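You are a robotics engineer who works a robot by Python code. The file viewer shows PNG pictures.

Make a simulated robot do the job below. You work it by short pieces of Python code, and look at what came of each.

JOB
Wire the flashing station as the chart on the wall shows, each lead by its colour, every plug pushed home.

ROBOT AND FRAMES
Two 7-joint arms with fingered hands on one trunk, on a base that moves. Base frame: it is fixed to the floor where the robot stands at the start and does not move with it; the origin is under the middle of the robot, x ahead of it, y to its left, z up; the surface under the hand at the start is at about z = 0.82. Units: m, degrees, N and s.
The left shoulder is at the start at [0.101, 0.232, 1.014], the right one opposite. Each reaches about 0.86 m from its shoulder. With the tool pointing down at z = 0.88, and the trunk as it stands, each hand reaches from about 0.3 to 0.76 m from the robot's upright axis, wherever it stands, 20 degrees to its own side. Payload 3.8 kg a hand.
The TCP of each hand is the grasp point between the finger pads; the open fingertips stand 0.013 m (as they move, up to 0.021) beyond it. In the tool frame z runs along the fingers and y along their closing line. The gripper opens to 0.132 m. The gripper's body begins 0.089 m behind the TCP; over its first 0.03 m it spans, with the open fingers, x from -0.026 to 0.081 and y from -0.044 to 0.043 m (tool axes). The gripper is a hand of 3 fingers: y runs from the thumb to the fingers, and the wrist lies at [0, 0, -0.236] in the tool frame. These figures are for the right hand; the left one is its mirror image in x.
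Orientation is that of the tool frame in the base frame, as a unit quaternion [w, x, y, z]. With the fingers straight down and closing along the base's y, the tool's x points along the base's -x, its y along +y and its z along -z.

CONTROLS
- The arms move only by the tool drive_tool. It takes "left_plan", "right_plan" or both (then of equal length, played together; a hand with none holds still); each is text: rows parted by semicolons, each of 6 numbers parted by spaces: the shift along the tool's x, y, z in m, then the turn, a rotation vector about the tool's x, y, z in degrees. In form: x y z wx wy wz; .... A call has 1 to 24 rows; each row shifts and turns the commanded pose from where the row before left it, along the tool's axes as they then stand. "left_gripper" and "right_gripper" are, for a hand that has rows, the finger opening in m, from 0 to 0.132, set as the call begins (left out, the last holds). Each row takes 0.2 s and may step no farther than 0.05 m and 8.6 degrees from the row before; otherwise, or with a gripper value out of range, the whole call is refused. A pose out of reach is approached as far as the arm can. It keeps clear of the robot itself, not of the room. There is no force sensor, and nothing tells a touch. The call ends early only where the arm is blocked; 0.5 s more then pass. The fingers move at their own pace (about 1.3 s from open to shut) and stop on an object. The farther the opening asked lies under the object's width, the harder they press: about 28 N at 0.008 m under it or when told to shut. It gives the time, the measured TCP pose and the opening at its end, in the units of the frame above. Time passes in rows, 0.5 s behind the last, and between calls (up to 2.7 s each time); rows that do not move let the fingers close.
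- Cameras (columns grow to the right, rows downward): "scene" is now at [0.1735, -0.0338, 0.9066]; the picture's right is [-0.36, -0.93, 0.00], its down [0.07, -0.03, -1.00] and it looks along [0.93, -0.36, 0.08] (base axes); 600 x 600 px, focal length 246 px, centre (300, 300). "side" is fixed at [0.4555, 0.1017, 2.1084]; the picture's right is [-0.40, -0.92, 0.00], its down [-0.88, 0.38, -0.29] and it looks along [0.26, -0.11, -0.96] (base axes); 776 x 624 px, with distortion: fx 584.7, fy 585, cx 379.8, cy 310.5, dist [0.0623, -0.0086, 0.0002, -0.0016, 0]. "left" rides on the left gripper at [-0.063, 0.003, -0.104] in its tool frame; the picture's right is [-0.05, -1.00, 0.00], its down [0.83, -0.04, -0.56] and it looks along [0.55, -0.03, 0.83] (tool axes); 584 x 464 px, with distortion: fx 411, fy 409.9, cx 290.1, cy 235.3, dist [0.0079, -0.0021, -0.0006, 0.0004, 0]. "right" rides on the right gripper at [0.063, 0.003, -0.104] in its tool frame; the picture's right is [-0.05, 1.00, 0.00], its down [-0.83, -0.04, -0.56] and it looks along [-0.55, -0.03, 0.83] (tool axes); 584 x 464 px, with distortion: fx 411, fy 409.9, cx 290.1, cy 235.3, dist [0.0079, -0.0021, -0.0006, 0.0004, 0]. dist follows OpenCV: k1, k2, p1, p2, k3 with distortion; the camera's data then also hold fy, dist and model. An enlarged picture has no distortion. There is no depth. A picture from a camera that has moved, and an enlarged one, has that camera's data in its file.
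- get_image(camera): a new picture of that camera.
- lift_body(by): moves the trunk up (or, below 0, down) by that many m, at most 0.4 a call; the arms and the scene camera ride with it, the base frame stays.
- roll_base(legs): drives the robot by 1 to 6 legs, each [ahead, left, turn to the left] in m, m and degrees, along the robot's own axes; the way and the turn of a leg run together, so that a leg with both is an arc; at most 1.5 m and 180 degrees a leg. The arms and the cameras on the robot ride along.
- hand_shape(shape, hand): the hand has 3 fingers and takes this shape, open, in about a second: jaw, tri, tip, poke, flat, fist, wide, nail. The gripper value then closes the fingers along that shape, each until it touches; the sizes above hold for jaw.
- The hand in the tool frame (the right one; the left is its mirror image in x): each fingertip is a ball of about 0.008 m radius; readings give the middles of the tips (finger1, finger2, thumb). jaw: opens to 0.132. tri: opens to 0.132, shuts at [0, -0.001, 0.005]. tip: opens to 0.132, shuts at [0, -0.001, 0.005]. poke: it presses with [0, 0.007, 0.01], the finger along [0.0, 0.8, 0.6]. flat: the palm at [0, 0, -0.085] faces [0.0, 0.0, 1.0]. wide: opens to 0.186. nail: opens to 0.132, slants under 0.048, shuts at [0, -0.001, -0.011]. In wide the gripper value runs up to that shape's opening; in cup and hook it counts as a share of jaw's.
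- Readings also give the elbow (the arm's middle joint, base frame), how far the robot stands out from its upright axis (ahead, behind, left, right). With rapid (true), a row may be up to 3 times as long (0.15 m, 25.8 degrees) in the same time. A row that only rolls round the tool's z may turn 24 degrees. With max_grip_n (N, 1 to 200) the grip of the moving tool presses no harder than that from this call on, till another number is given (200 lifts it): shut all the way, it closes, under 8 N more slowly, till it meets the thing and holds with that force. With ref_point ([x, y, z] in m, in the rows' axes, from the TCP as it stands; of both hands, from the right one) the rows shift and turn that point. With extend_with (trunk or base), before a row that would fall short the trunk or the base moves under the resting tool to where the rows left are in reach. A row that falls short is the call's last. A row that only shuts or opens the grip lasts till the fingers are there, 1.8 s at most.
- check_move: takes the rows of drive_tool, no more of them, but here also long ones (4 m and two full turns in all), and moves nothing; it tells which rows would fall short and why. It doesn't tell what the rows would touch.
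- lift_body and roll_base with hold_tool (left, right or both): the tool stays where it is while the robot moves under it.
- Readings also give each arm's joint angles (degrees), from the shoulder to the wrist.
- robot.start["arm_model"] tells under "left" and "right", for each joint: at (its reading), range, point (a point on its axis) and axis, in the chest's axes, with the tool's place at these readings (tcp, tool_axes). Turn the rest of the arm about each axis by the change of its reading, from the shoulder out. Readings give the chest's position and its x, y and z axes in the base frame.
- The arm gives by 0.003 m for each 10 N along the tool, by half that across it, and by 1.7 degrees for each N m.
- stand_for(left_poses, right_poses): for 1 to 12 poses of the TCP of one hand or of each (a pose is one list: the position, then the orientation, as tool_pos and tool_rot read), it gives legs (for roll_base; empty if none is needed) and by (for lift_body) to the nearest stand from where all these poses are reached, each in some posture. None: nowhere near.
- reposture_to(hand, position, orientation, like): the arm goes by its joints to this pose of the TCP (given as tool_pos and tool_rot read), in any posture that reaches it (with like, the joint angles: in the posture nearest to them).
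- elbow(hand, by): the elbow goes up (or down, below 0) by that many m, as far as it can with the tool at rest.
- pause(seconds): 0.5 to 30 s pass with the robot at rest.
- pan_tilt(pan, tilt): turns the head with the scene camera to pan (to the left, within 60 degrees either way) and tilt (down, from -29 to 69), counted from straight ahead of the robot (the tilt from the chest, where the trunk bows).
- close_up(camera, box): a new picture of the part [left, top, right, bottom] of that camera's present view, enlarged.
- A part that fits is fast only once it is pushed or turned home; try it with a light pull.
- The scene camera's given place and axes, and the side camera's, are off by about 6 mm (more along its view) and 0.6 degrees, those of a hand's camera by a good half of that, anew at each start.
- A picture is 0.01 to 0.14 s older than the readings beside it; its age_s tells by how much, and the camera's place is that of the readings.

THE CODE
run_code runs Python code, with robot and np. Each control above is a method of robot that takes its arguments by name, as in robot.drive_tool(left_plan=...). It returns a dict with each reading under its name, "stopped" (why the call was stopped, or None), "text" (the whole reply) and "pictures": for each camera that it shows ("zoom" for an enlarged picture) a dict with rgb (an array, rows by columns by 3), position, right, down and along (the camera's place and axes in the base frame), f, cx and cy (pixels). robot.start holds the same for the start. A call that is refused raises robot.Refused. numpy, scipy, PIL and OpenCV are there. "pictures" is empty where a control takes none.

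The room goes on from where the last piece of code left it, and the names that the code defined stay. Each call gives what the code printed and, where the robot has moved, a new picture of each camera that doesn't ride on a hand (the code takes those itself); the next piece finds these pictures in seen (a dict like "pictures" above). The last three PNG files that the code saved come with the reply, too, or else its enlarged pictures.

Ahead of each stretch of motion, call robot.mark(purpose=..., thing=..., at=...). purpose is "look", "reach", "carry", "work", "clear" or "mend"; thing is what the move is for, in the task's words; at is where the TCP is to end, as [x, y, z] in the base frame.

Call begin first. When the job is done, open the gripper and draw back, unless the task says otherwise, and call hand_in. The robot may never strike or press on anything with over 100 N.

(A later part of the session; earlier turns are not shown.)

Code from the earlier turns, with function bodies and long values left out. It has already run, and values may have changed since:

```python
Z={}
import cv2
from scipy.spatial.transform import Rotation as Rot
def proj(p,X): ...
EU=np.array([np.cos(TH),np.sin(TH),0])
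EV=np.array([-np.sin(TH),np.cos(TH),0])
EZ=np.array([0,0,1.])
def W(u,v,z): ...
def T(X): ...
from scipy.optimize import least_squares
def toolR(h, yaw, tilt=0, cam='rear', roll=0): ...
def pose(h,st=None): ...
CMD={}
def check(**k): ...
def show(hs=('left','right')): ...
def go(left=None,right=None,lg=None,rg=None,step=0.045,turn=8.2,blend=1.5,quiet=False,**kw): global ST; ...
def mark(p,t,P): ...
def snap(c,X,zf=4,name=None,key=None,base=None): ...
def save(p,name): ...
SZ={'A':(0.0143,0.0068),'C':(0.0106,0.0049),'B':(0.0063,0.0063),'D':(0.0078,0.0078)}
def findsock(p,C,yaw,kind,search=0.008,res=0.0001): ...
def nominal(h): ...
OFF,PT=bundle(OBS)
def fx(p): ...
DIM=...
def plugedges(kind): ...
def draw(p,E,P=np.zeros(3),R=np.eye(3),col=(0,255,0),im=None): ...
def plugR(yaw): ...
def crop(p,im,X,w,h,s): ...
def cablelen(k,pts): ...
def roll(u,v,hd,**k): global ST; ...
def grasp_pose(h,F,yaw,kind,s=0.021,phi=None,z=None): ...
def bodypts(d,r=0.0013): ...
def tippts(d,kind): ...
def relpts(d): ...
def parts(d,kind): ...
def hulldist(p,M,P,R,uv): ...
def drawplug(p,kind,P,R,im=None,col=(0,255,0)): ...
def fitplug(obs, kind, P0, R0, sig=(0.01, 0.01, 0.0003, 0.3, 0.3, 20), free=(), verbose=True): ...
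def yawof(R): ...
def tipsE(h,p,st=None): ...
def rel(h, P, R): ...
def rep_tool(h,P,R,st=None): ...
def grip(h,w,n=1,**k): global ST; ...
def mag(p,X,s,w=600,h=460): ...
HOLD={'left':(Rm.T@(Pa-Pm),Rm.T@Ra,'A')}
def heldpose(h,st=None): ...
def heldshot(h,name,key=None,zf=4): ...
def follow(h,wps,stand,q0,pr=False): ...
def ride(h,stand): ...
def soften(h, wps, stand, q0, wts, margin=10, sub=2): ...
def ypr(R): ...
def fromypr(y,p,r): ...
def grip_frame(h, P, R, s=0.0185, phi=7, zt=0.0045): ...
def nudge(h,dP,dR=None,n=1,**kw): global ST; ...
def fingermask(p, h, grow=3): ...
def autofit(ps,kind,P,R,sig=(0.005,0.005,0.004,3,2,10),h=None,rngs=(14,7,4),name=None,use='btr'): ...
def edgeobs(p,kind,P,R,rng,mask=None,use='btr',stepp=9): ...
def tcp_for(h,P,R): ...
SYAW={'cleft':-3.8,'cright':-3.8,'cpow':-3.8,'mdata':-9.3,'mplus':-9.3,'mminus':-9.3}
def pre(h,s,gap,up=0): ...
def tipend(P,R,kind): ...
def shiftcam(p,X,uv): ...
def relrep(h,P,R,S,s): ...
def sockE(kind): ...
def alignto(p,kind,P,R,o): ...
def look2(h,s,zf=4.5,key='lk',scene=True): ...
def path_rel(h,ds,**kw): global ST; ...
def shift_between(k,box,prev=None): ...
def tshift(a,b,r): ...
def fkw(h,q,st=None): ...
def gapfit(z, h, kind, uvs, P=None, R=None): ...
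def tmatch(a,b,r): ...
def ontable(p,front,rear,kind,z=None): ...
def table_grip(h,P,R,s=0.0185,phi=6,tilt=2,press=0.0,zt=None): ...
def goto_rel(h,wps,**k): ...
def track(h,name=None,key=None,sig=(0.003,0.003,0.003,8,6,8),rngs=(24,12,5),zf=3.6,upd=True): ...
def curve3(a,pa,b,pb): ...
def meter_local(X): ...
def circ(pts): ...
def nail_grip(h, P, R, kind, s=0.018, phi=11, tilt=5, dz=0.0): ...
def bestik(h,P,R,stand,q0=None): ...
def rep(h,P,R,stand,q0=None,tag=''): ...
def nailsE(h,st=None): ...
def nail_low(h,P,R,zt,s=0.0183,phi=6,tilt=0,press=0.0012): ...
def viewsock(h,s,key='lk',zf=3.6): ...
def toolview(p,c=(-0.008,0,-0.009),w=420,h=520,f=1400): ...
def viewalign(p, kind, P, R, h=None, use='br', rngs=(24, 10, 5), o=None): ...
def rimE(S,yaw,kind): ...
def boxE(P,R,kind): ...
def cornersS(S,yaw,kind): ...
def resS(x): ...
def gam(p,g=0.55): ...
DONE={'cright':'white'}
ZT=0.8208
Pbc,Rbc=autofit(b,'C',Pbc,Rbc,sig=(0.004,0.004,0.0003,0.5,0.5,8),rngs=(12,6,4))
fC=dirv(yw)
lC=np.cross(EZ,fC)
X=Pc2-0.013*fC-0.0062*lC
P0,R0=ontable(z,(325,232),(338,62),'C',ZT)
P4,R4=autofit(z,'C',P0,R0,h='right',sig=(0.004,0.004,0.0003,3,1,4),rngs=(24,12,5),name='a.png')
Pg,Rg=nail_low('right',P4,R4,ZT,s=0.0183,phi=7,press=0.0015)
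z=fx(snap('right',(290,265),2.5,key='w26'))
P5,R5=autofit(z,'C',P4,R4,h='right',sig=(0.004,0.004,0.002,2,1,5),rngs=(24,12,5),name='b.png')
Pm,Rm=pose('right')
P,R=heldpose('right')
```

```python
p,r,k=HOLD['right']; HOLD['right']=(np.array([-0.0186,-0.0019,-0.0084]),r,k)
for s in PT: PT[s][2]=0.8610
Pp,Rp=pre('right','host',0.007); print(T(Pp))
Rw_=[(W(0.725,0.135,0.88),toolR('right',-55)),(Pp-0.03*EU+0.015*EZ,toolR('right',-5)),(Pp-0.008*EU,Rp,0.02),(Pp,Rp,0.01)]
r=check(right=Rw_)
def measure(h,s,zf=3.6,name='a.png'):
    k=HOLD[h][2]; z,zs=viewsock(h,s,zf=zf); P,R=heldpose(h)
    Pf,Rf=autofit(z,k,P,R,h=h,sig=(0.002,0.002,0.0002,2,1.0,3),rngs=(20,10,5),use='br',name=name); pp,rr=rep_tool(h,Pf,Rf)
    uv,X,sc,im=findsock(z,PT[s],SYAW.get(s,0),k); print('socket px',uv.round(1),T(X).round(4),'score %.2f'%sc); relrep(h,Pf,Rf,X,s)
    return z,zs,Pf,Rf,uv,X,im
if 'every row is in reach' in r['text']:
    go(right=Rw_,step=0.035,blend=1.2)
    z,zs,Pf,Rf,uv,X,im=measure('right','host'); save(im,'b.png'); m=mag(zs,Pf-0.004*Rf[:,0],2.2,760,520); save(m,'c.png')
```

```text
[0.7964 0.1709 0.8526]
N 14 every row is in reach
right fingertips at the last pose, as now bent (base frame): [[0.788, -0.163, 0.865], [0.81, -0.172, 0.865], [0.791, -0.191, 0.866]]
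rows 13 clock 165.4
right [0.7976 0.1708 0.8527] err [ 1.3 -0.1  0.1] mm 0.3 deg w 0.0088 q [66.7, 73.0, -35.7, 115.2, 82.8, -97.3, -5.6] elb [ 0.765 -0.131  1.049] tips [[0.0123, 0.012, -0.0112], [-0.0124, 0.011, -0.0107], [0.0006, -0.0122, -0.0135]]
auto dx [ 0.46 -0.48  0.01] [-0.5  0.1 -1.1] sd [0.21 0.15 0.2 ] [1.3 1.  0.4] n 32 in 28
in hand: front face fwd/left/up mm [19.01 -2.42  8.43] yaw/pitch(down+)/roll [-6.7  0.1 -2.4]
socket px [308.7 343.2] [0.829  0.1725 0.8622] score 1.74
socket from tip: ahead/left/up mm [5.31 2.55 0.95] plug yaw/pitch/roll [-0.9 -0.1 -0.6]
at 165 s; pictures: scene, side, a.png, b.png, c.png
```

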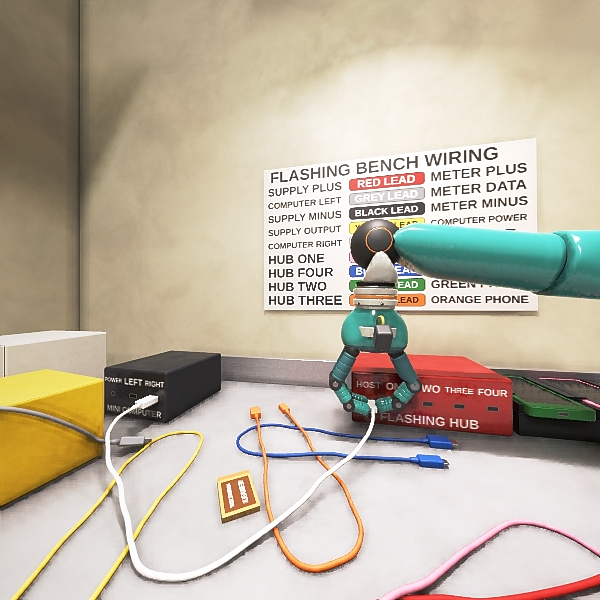

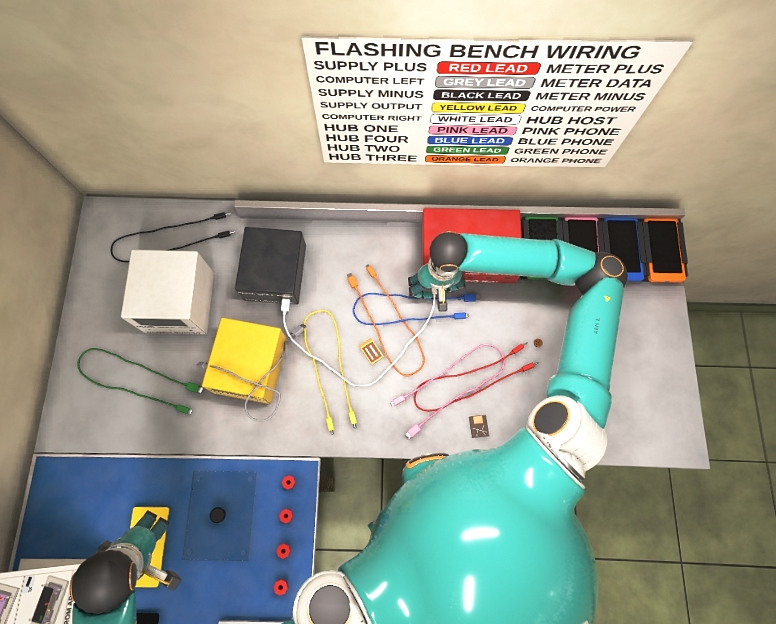

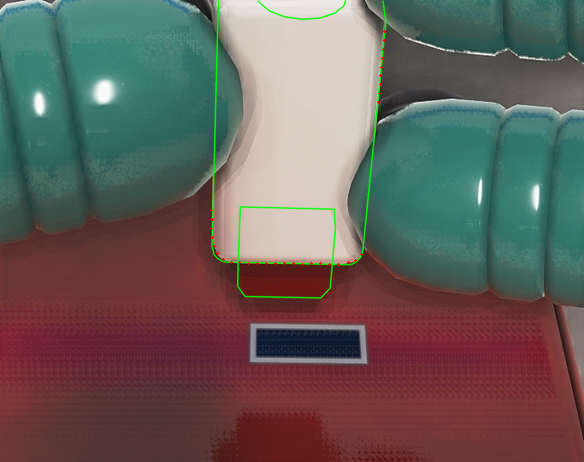

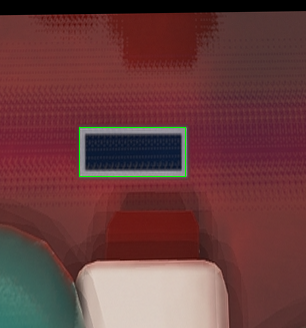

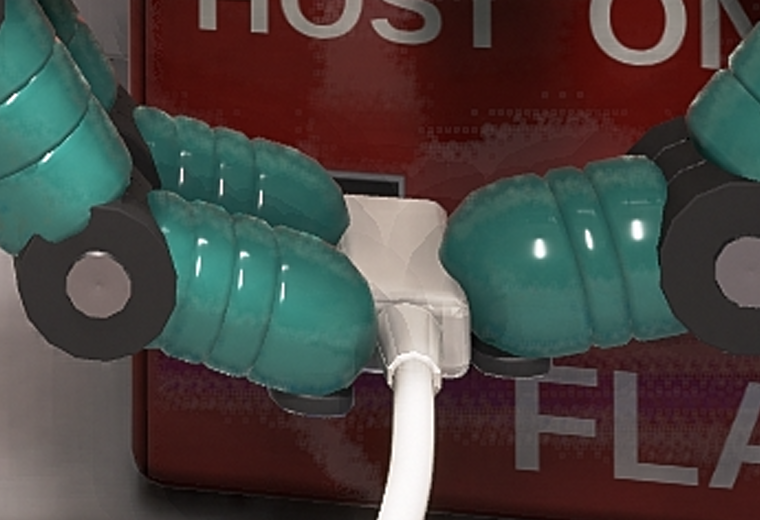

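```python
def joint(h,s,z,uv,Pf,Rf,ms,pts,wz=1.0):
    # pts: list of (offset of the rim point from the socket centre (left, up), pixel in ms)
    Rs=plugR(SYAW.get(s,0))
    def res(x):
        S=PT[s]+x; return np.r_[(proj(z,S)-uv)/wz,np.concatenate([(proj(ms,S+a*Rs[:,1]+b*EZ)-px)/2 for (a,b),px in pts])]
    f=least_squares(res,np.zeros(3),x_scale=1e-3); S=PT[s]+f.x; print(T(S).round(4),f.fun.round(1)); return S,relrep(h,Pf,Rf,S,s)
def mirror_gap(z,P,R,kind,y):
    d=DIM[kind]; E=P+R@[d['Lt'],0,max(d['Ht']/2-0.001,0.0003)]
    f=least_squares(lambda g:proj(z,E+2*g[0]*R[:,0])[1]-y,[0.005],x_scale=1e-3); return f.x[0]
ms=alignto(m,'C',Pf,Rf,{'b':[(370,195),(420,198),(447,215),(460,285),(470,340),(450,378)]})
w_,h_=SZ['C']; S,d=joint('right','host',z,uv,Pf,Rf,ms,[((-w_/2,h_/2),(404,174))])
print('mirror gap',mirror_gap(z,Pf,Rf,'C',412))
zc=fx(Z['cr1']); Pt_,Rt_=pose('right',zc['st']); Bq=np.diag([-1,1,-1.]); Pq=Pt_+Rt_@Bq@np.array([0.01986,-0.00245,0.00882]); print('cright mirror gap',mirror_gap(zc,Pq,plugR(-4.0),'A',400),mirror_gap(zc,Pq,plugR(-4.0),'A',415))
save(draw(ms,rimE(S,0,'C')+boxE(Pf,Rf,'C'),im=drawplug(ms,'C',Pf,Rf)),'b.png')
```

```text
shift [  9.6 -12.1] [ 0.8  1.3 -1.  -2.3  3.3  1.5]
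[0.8311 0.1726 0.8601] [-0.4 -0.1 -0.9 -0.2]
socket from tip: ahead/left/up mm [ 7.33  2.63 -1.07] plug yaw/pitch/roll [-0.9 -0.1 -0.6]
mirror gap 0.0076334713866533024
cright mirror gap 0.002071192163486729 0.002798092330918698
at 165 s; pictures: b.png
```

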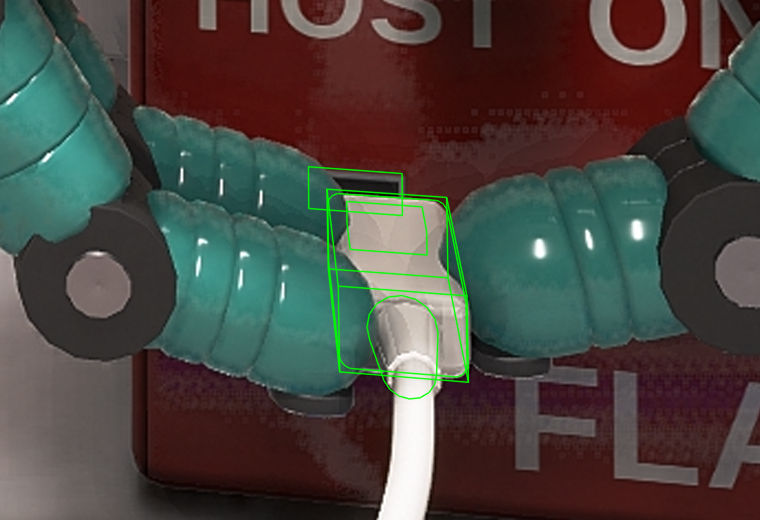

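```python
Pm,Rm=pose('right'); HOLD['right']=(Rm.T@(Pf-Pm),Rm.T@Rf,'C'); Rs=plugR(0); f_,l_=Rs[:,0],Rs[:,1]
mark('work','white lead, small plug into HUB HOST',tcp_for('right',S,Rs)[0])
path_rel('right',[0.003*f_+0.0026*l_-0.0011*EZ,0.003*f_]); show(('right',))
def atmouth(h,s,gap,zf=5,name='a.png'):
    k=HOLD[h][2]; z,zs=viewsock(h,s,zf=zf); P,R=heldpose(h); za=viewalign(z,k,P,R,h,'b',rngs=(16,8,5))
    Rs=plugR(SYAW.get(s,0)); C=tipend(P,R,k)+gap*Rs[:,0]
    uv,X,sc,im=findsock(za,C,SYAW.get(s,0),k,search=0.003); print('score %.2f'%sc); d=relrep(h,P,R,X,s)
    g=gam(za,0.7); save(np.hstack([g['rgb'],draw(g,rimE(X,SYAW.get(s,0),k),im=drawplug(g,k,P,R))]),name)
    return za,zs,P,R,d
za,zs,P,R,d=atmouth('right','host',0.0014)
```

```text
right [0.8017 0.1742 0.8527] err [-0.7  0.7  1.2] mm 0.3 deg w 0.0088 q [67.3, 72.3, -36.1, 113.9, 82.4, -97.6, -6.2] elb [ 0.77  -0.127  1.043] tips [[0.0123, 0.012, -0.0112], [-0.0124, 0.011, -0.0107], [0.0006, -0.0122, -0.0135]]
shift [0.  0.2] n 38 in 30
score 1.42
socket from tip: ahead/left/up mm [ 1.4  -1.2   0.45] plug yaw/pitch/roll [-1.2 -0.2 -0.6]
at 166 s; pictures: scene, side, a.png
```

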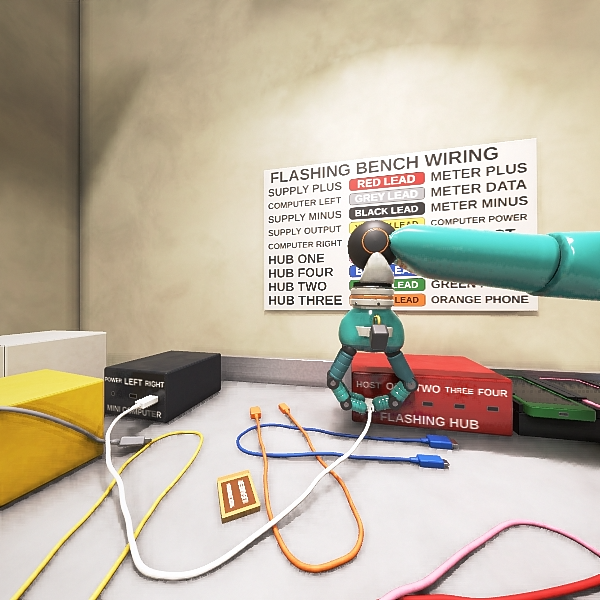

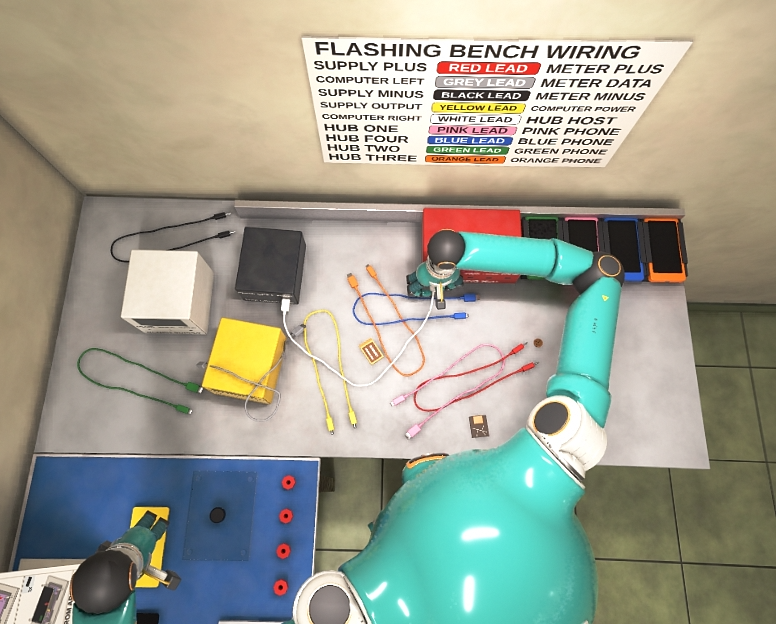

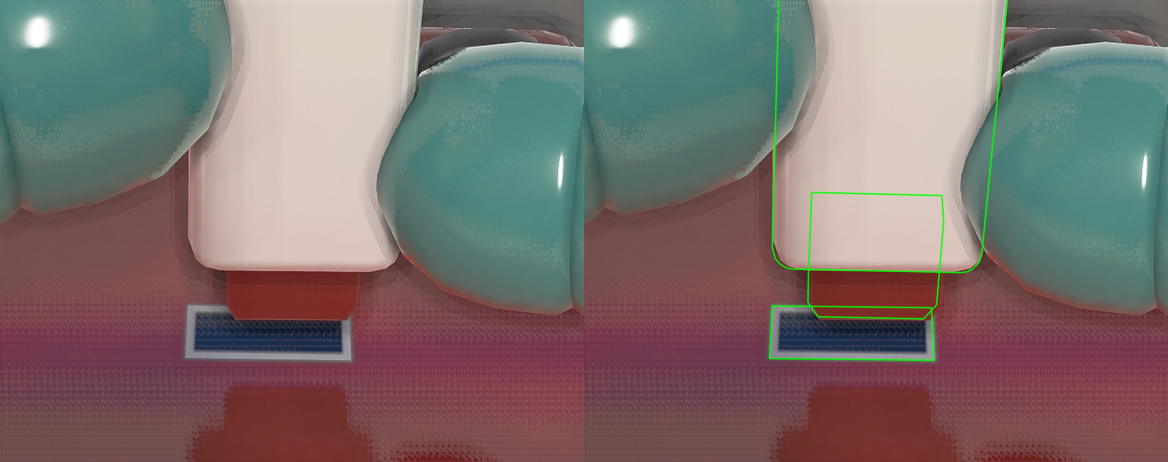

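```python
g=mirror_gap(za,P,R,'C',388); print(g)
path_rel('right',[0.0018*f_-0.0012*l_-0.0013*EZ]); show(('right',))
za,zs,P,R,d=atmouth('right','host',0.0013)
```

```text
0.0032987729534895067
right [0.8043 0.1724 0.8514] err [0.1 0.1 1.2] mm 0.2 deg w 0.0088 q [67.0, 72.5, -36.1, 113.6, 82.3, -97.2, -6.7] elb [ 0.767 -0.125  1.049] tips [[0.0123, 0.012, -0.0112], [-0.0124, 0.011, -0.0107], [0.0006, -0.0122, -0.0135]]
shift [-0.1  1. ] n 38 in 32
score 1.20
socket from tip: ahead/left/up mm [ 1.3   0.3  -0.05] plug yaw/pitch/roll [-1.2 -0.1 -0.6]
at 167 s; pictures: scene, side, a.png
```

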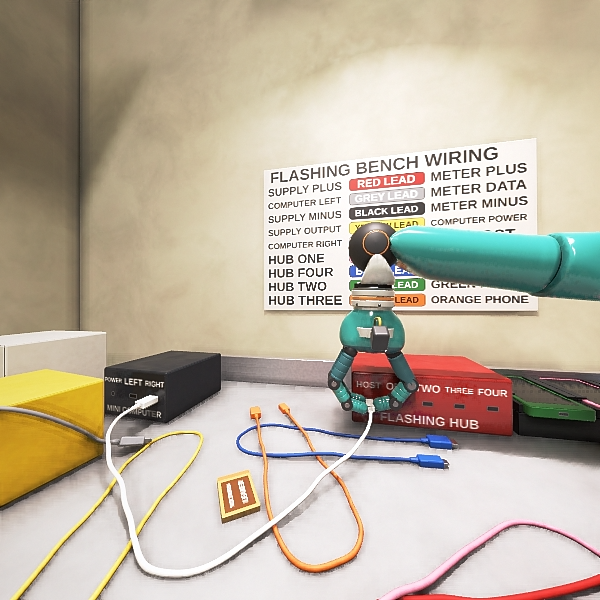

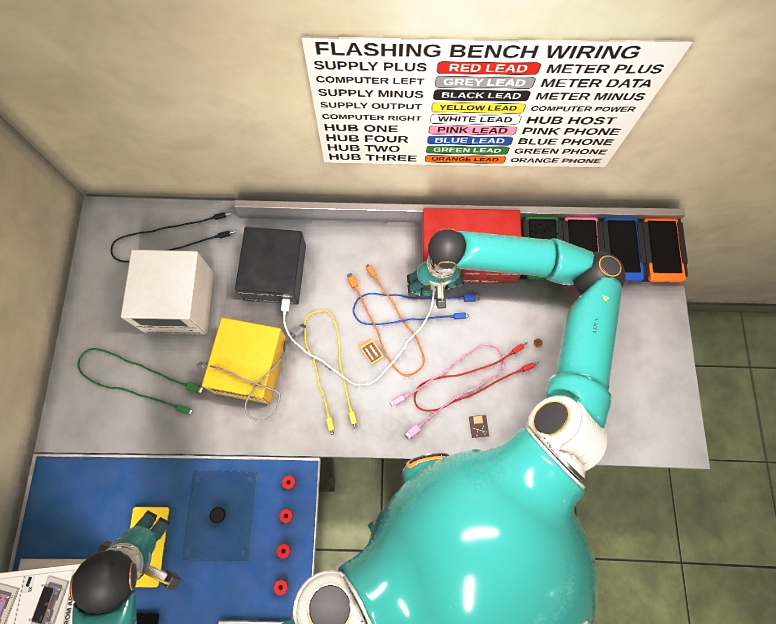

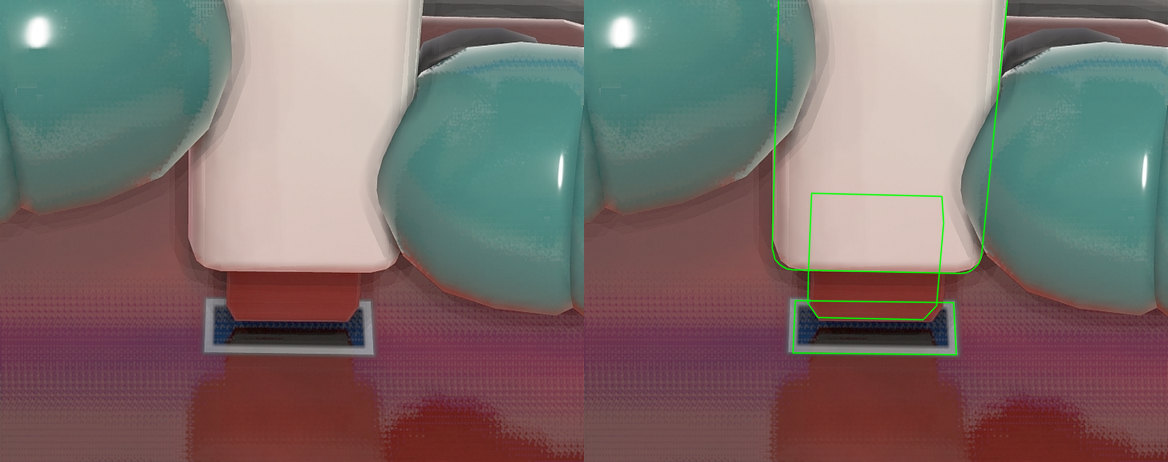

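```python
path_rel('right',[0.002*f_+0.0002*EZ,0.003*f_,0.003*f_,0.003*f_]); show(('right',))
z0,zs=viewsock('right','host',zf=4); save(gam(z0,0.7),'a.png')
```

```text
right [0.8122 0.1722 0.8522] err [-3.  -0.   1.8] mm 0.3 deg w 0.0088 q [67.4, 72.2, -36.2, 111.7, 82.2, -97.3, -8.4] elb [ 0.766 -0.127  1.043] tips [[0.0123, 0.012, -0.0112], [-0.0124, 0.011, -0.0107], [0.0001, -0.0141, -0.0128]]
at 168 s; pictures: scene, side, a.png
```

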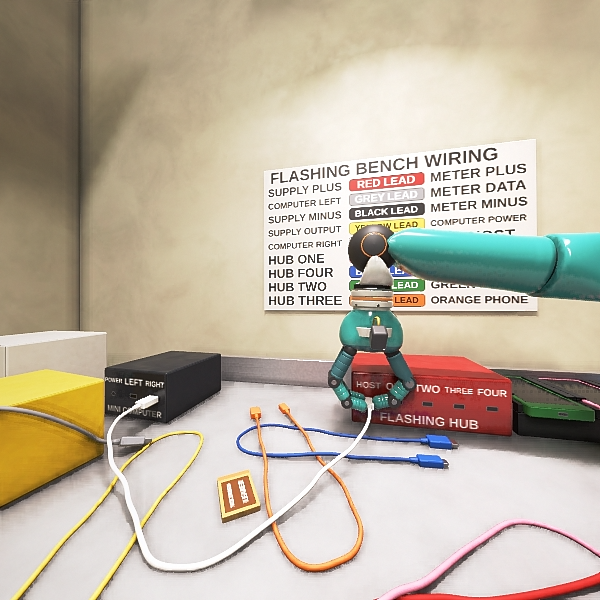

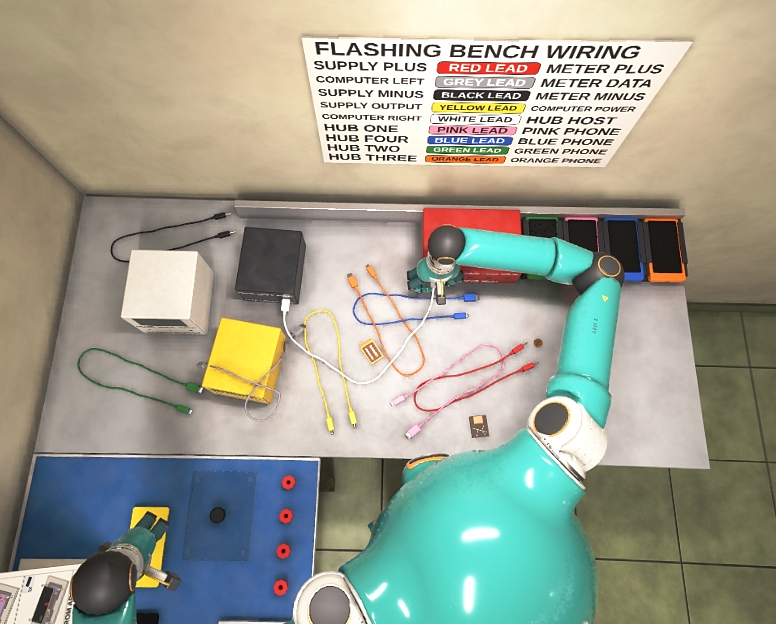

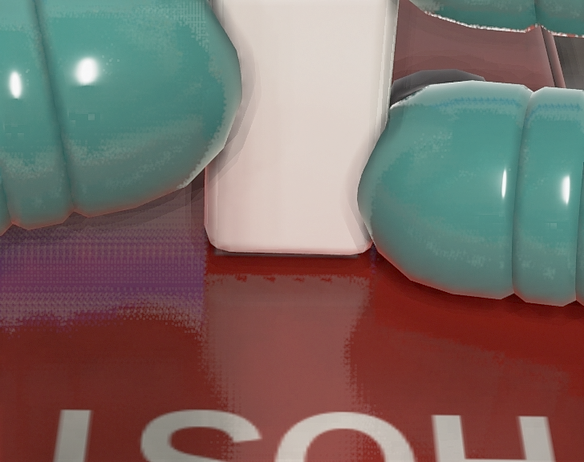

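```python
def strip(ps,name='a.png',box=(100,150,480,464)):
    ims=[np.ascontiguousarray(gam(p,0.7)['rgb'][box[1]:box[3],box[0]:box[2]]) for p in ps]
    for im in ims:
        for y in range(0,im.shape[0],20): cv2.line(im,(0,y),(12,y),(0,255,0),1)
    save(np.hstack(ims),name)
def relshift(a,b,boxp,boxw):
    # shift of the wall patch minus shift of the plug patch between pictures a and b (px)
    out=[]
    for bx in (boxp,boxw):
        A=a['rgb'][bx[1]:bx[3],bx[0]:bx[2]].astype(np.float32); x0,y0=max(bx[0]-30,0),max(bx[1]-40,0); B=b['rgb'][y0:bx[3]+40,x0:bx[2]+30].astype(np.float32)
        m=cv2.matchTemplate(B,A,cv2.TM_CCOEFF_NORMED); j,i=np.unravel_index(m.argmax(),m.shape); out.append((x0+i-bx[0],y0+j-bx[1],round(float(m.max()),2)))
    return out
path_rel('right',[0.0025*f_]); show(('right',)); z1,zs1=viewsock('right','host',zf=4)
path_rel('right',[-0.004*f_,-0.0035*f_]); show(('right',)); z2,zs2=viewsock('right','host',zf=4)
strip([z0,z1,z2]); print(relshift(z0,z1,(200,225,340,265),(130,400,400,435)),relshift(z0,z2,(200,225,340,265),(130,400,400,435)))
```

```text
right [0.8143 0.1735 0.8521] err [-3.3  1.2  1.7] mm 0.3 deg w 0.0088 q [67.6, 72.2, -36.3, 111.1, 82.2, -97.3, -9.0] elb [ 0.766 -0.127  1.043] tips [[0.0123, 0.012, -0.0112], [-0.0124, 0.011, -0.0107], [0.0001, -0.0141, -0.0128]]
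right [0.8127 0.1733 0.8512] err [2.5 1.  0.8] mm 0.4 deg w 0.0088 q [67.4, 72.2, -36.2, 112.0, 81.9, -97.3, -8.0] elb [ 0.77  -0.126  1.044] tips [[0.0123, 0.012, -0.0112], [-0.0126, 0.0118, -0.0124], [0.0001, -0.0141, -0.0128]]
[(np.int64(1), np.int64(-3), 0.99), (np.int64(2), np.int64(-16), 0.99)] [(np.int64(-2), np.int64(14), 0.99), (np.int64(-1), np.int64(5), 1.0)]
at 169 s; pictures: scene, side, a.png
```

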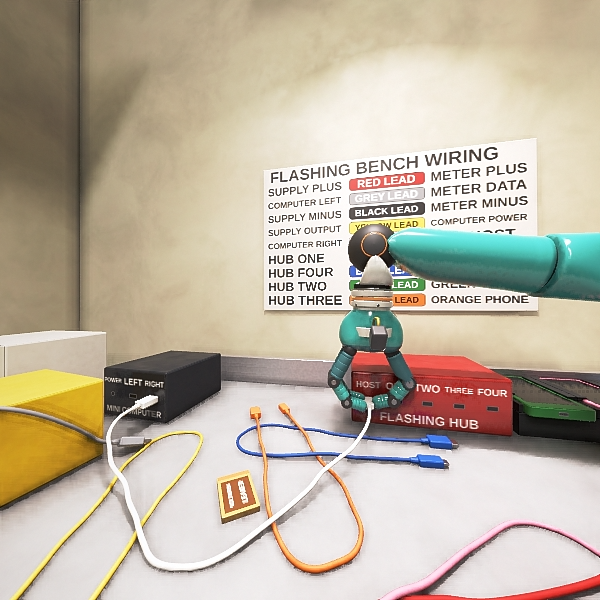

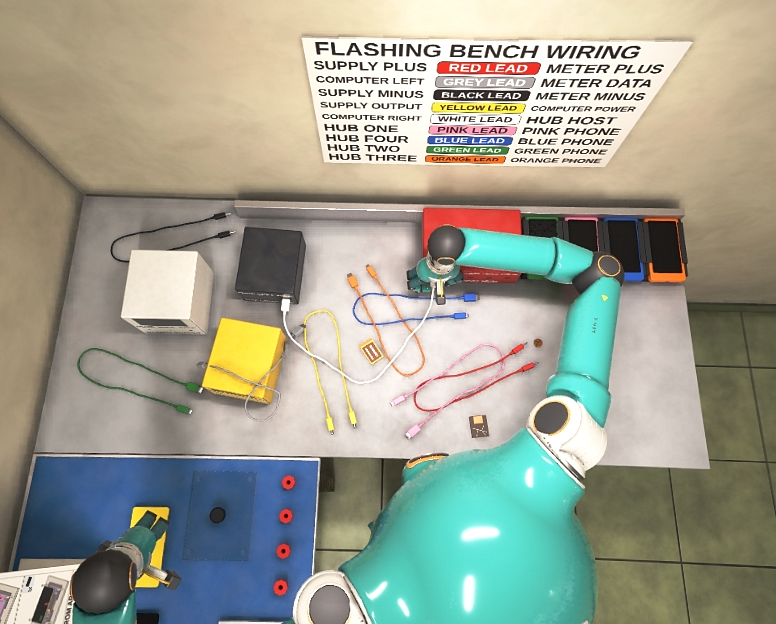

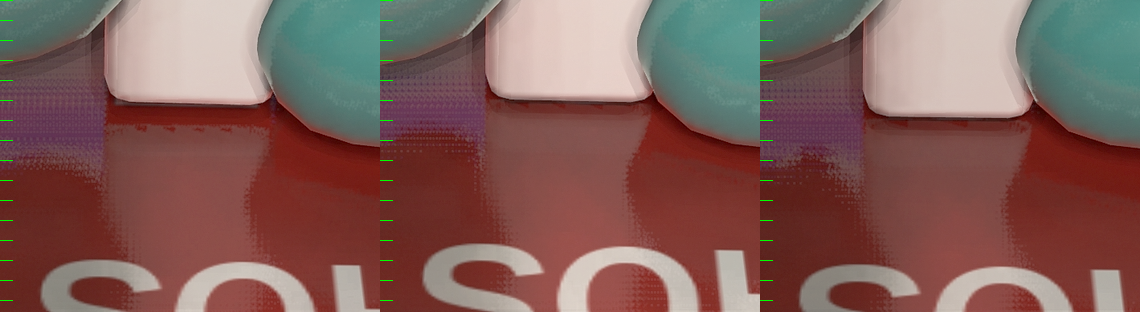

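```python
DONE['host']='white'
def release(h,f,w=0.024,back=0.002,thing=''):
    Pc,Rc=CMD[h]; mark('clear',thing,Pc+[0,0,0.06]); nudge(h,back*f,n=2,**{h+'_gripper':w}); HOLD.pop(h,None); return CMD[h]
Pg,Rg=nail_low('right',Pbc,Rbc,ZT,s=0.019,phi=7,press=0.0015)
Pc,Rc=release('right',f_,0.021,thing='white lead, small plug')
Rw_=[(Pc+0.022*EZ-0.002*f_,Rc,0.015),(Pc+0.045*EZ-0.025*f_-0.01*EV,toolR('right',-10)),(Pg+0.06*EZ,toolR('right',-70)),(Pg+0.026*EZ,Rg)]
r=check(right=Rw_)
if 'every row is in reach' in r['text']:
    mark('reach','blue lead, small plug',Pg)
    go(right=Rw_,blend=1)
    z=fx(snap('right',Pbc-0.013*Rbc[:,0],2.6,key='b1')); P1,R1=autofit(z,'C',Pbc,Rbc,h='right',sig=(0.005,0.005,0.0002,1,1,5),rngs=(24,12,5),name='a.png'); print(T(P1),ypr(R1))
    snap('scene',PT['host']-0.02*EU,6,'b.png'); snap('side',(400,320),4.5,'c.png')
```

```text
N 14 every row is in reach
right fingertips at the last pose, as now bent (base frame): [[0.748, -0.203, 0.854], [0.742, -0.226, 0.854], [0.71, -0.207, 0.855]]
rows 13 clock 172.9
right [0.7502 0.1142 0.8422] err [ 1.   0.4 -0.1] mm 0.2 deg w 0.0199 q [60.2, 85.0, -36.1, 129.5, 86.5, -90.0, 83.5] elb [ 0.748 -0.185  1.081] tips [[0.0124, 0.0186, -0.0107], [-0.0121, 0.0177, -0.0108], [0.0003, -0.0191, -0.011]]
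auto dx [-0.38  0.13  0.12] [ 0.1 -0.6 -0.7] sd [0.18 0.1  0.19] [0.9 0.8 0.3] n 87 in 72
[0.751  0.0953 0.8254] [-85.5949  -0.6341   0.168 ]
at 173 s; pictures: scene, side, a.png, b.png, c.png
```

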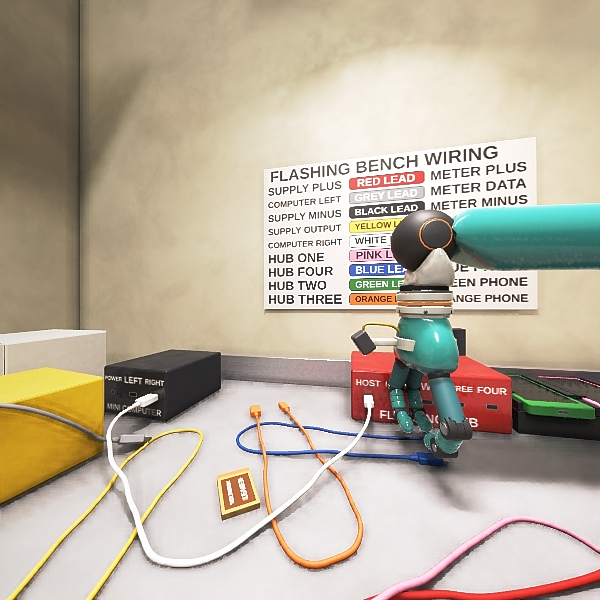

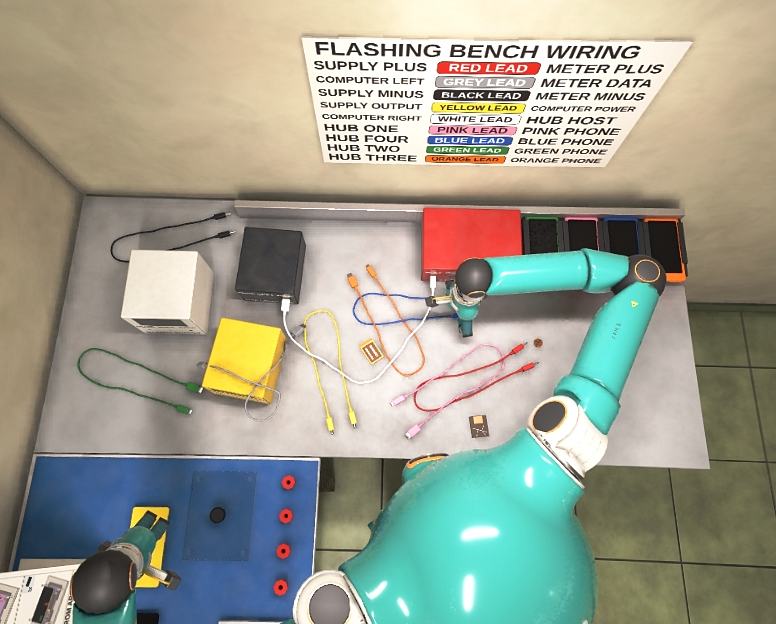

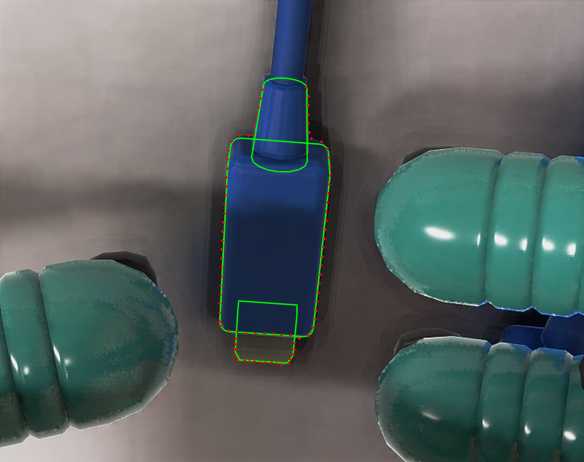

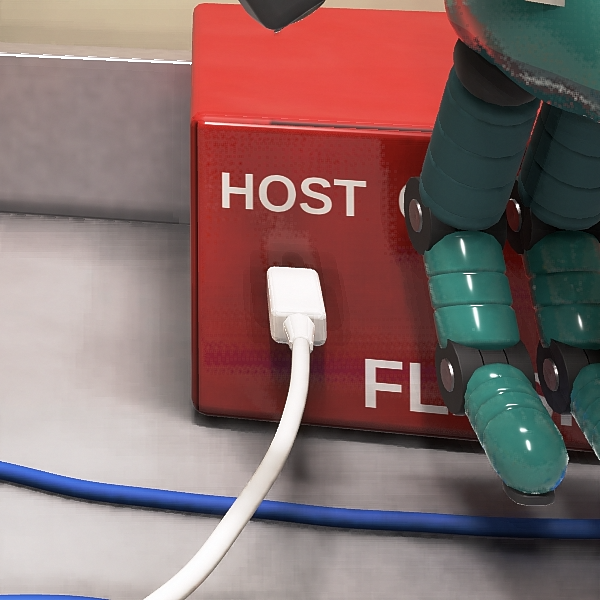

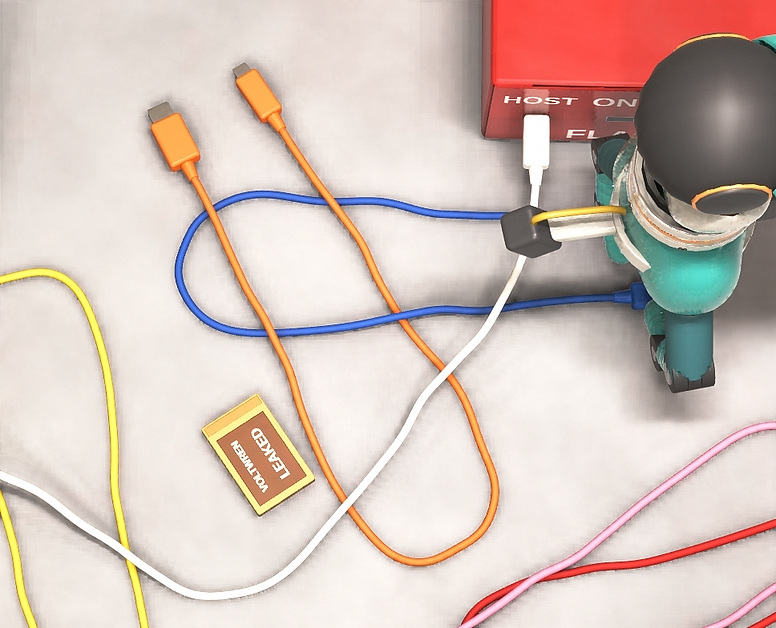

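```python
Pg,Rg=nail_low('right',P1,R1,ZT,s=0.019,phi=7,press=0.0015); l1=plugR(ypr(R1)[0])[:,1]
mark('reach','blue lead, small plug',Pg-0.0135*l1)
goto_rel('right',[(Pg+0.0065*EZ,Rg,0.012),(Pg+0.006*EZ-0.0165*l1,Rg,0.007),(Pg-0.0135*l1,Rg,0.004)],blend=0.3)
z=fx(snap('right',(290,265),2.5,key='b2')); P5,R5=autofit(z,'C',P1-0.013*l1,R1,h='right',sig=(0.004,0.004,0.002,2,1,5),rngs=(30,14,5),name='a.png'); rep_tool('right',P5,R5)
zs=fx(snap('scene',Pg+[0,0,0.012],6,'b.png',key='b3'))
```

```text
rows 7 clock 174.6
right [0.7368 0.113  0.8176] err [1.7 0.2 1.2] mm 0.3 deg w 0.0199 q [57.5, 83.4, -37.9, 131.2, 82.3, -88.2, 86.1] elb [ 0.746 -0.186  1.068] tips [[0.0124, 0.0186, -0.0107], [-0.0121, 0.0177, -0.0108], [0.0003, -0.0191, -0.011]]
auto dx [-0.43  2.81  1.47] [-0.9 -0.1 -2.2] sd [0.45 0.07 0.52] [1.  0.7 0.2] n 95 in 84
in hand: front face fwd/left/up mm [18.44  0.32  9.37] yaw/pitch(down+)/roll [-9.3 -0.9 -0.6]
at 175 s; pictures: scene, side, a.png, b.png
```

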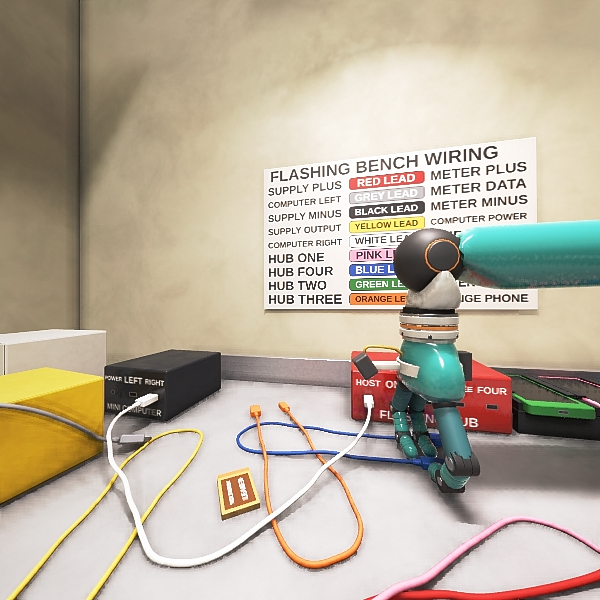

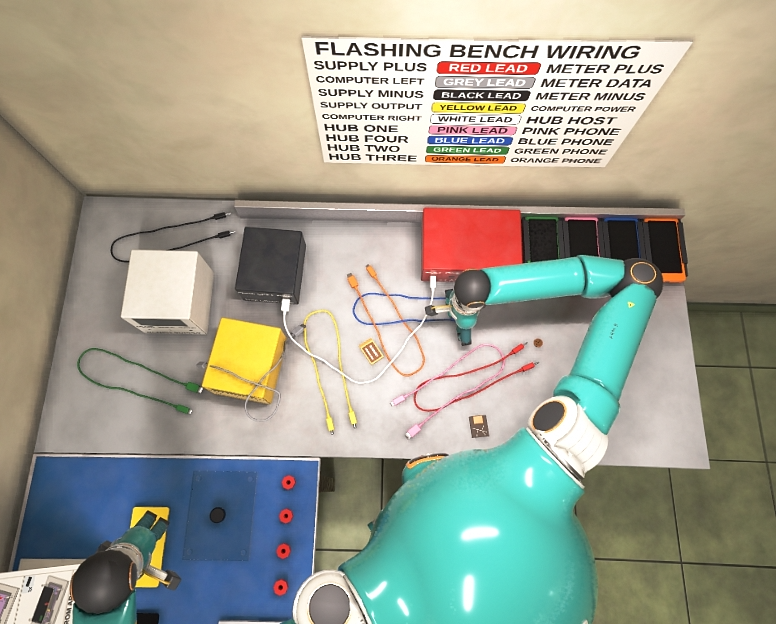

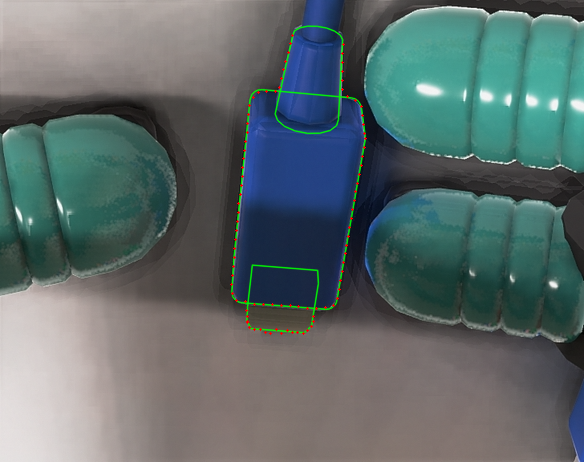

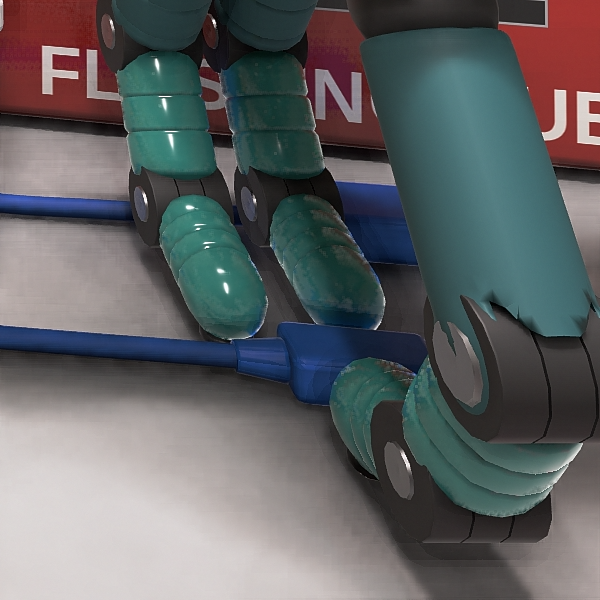

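```python
def close_lift(h,P5,R5,kind,thing,target,d=np.zeros(3),force=12,up=(0.006,0.008,0.008),side=np.zeros(3),key='g'):
    Pm,Rm=pose(h); HOLD[h]=(Rm.T@(P5-Pm-d*[1,1,0]),Rm.T@R5,kind)
    path_rel(h,[d,np.zeros(3),np.zeros(3)],**{h+'_gripper':0.0,'max_grip_n':force})
    mark('carry',thing,target)
    path_rel(h,[u*EZ+side*i/(len(up)-1)/1.5 for i,u in enumerate(up)]); show((h,)); return track(h,'a.png',key,zf=2.8)
z=close_lift('right',P5,R5,'C','blue lead, small plug',PT['pblue'],d=0.0007*R5[:,0]-0.0012*EZ,side=0.006*R5[:,0],key='b4')
```

```text
right [0.7365 0.1068 0.8386] err [1.2 0.7 1.3] mm 0.4 deg w 0.0071 q [58.3, 86.1, -35.6, 132.5, 86.0, -88.8, 86.0] elb [ 0.746 -0.19   1.084] tips [[0.0114, 0.0095, -0.0111], [-0.012, 0.0111, -0.0111], [-0.0002, -0.0133, -0.0129]]
auto dx [ 0.87 -2.59  1.56] [-5.1 -0.6 -2.6] sd [0.86 0.09 0.96] [1.8 1.  0.3] n 60 in 43
in hand: front face fwd/left/up mm [18.16 -2.24 10.97] yaw/pitch(down+)/roll [-11.9  -1.7  -5.7]
at 177 s; pictures: scene, side, a.png
```

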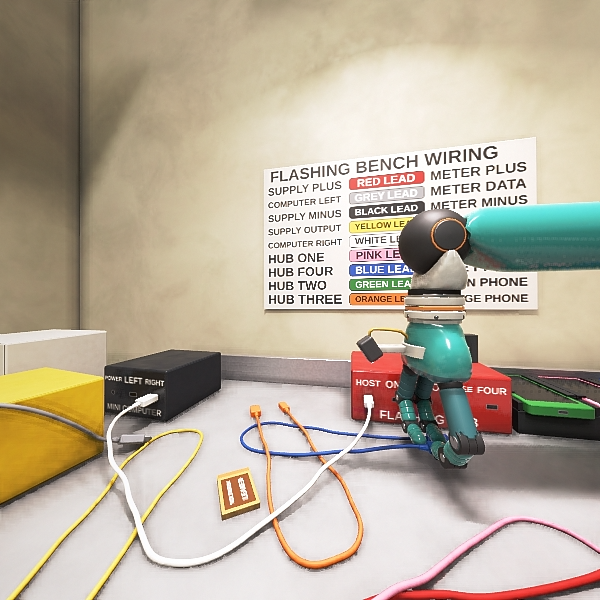

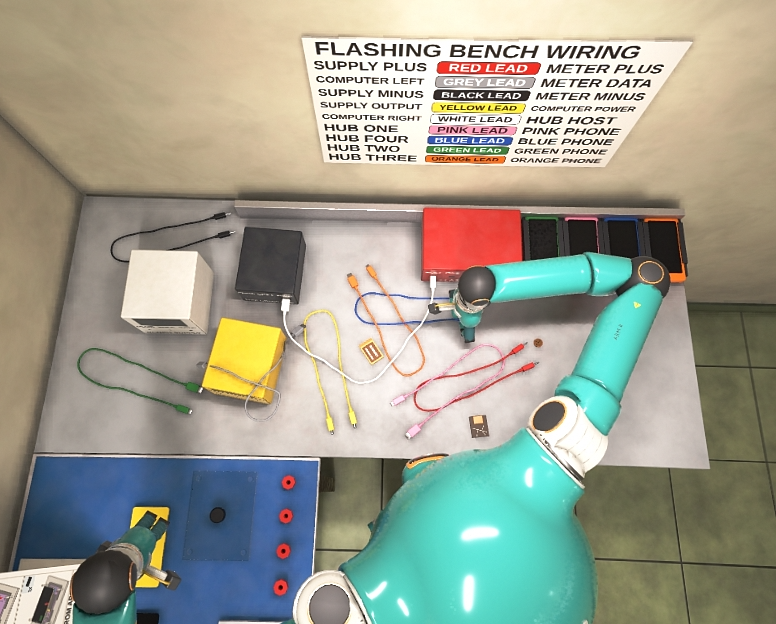

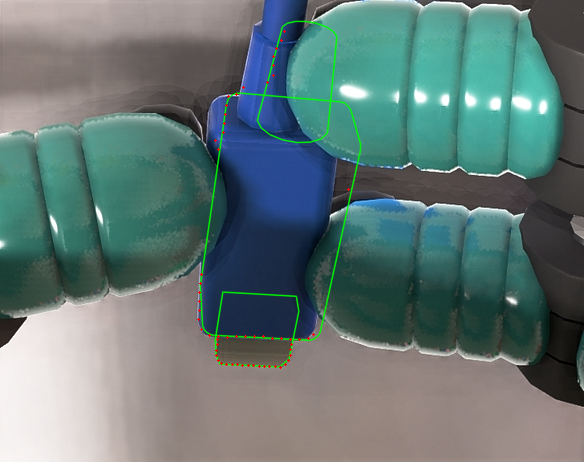

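```python
def seed(h,kind,fwd,left,up,yaw,pitch=0,roll=0):
    sg=-1 if h=='right' else 1; B=np.diag([sg,-sg,-1.]); HOLD[h]=(B@np.array([fwd,left,up])/1000,B@Rot.from_euler('ZYX',[yaw,pitch,roll],degrees=True).as_matrix(),kind)
seed('right','C',18.0,-2.4,11.0,-5.5)
z=track('right','a.png','b4',zf=2.8,rngs=(12,7,4))
P,R=heldpose('right'); zs=fx(snap('scene',P-0.01*R[:,0],6,key='b5')); save(mag(zs,P-0.02*R[:,0],1.8,700,500),'b.png')
```

```text
auto dx [ 0.91 -0.05 -0.89] [-2.3 -1.6 -2.1] sd [0.71 0.09 0.78] [1.8 0.9 0.3] n 60 in 53
in hand: front face fwd/left/up mm [18.9  -2.54 10.11] yaw/pitch(down+)/roll [-7.5 -1.6 -2.2]
at 177 s; pictures: a.png, b.png
```

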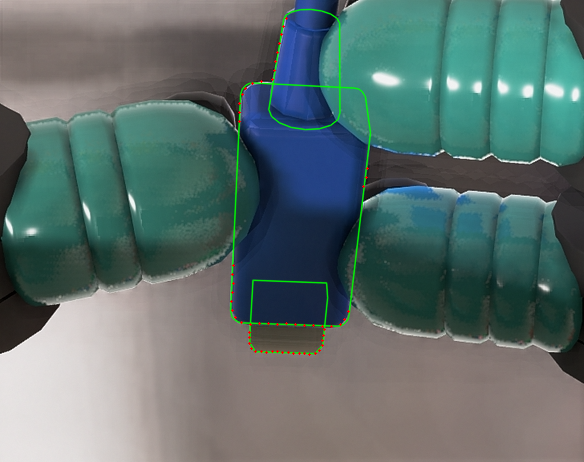

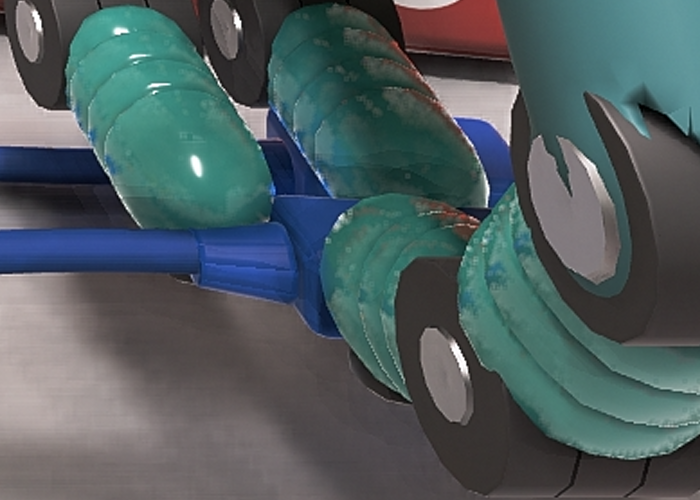

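```python
Rw_=[(W(0.75,0.06,0.855),toolR('right',-75)),(W(0.77,-0.06,0.865),toolR('right',-70))]
r=check(right=Rw_)
if 'every row is in reach' in r['text']:
    go(right=Rw_,step=0.025,blend=1.5); track('right','a.png','b6',zf=2.8,rngs=(12,7,4)); snap('side',(420,320),4,'b.png')
```

```text
N 6 every row is in reach
right fingertips at the last pose, as now bent (base frame): [[0.686, -0.366, 0.876], [0.685, -0.39, 0.876], [0.662, -0.376, 0.878]]
rows 9 clock 179.0
right [ 0.7709 -0.0577  0.8647] err [ 0.9  2.3 -0.3] mm 0.2 deg w 0.007 q [45.1, 133.0, -50.1, 131.6, 110.4, -48.8, 37.0] elb [ 0.619 -0.233  1.289] tips [[0.0114, 0.0095, -0.0111], [-0.012, 0.0111, -0.0111], [-0.0002, -0.0133, -0.0129]]
auto dx [ 0.34  0.   -0.29] [ 0.1 -0.8 -0. ] sd [0.61 0.09 0.71] [1.5 0.9 0.2] n 62 in 53
in hand: front face fwd/left/up mm [19.25 -2.59  9.83] yaw/pitch(down+)/roll [-7.5 -2.4 -2.2]
at 179 s; pictures: scene, side, a.png, b.png
```

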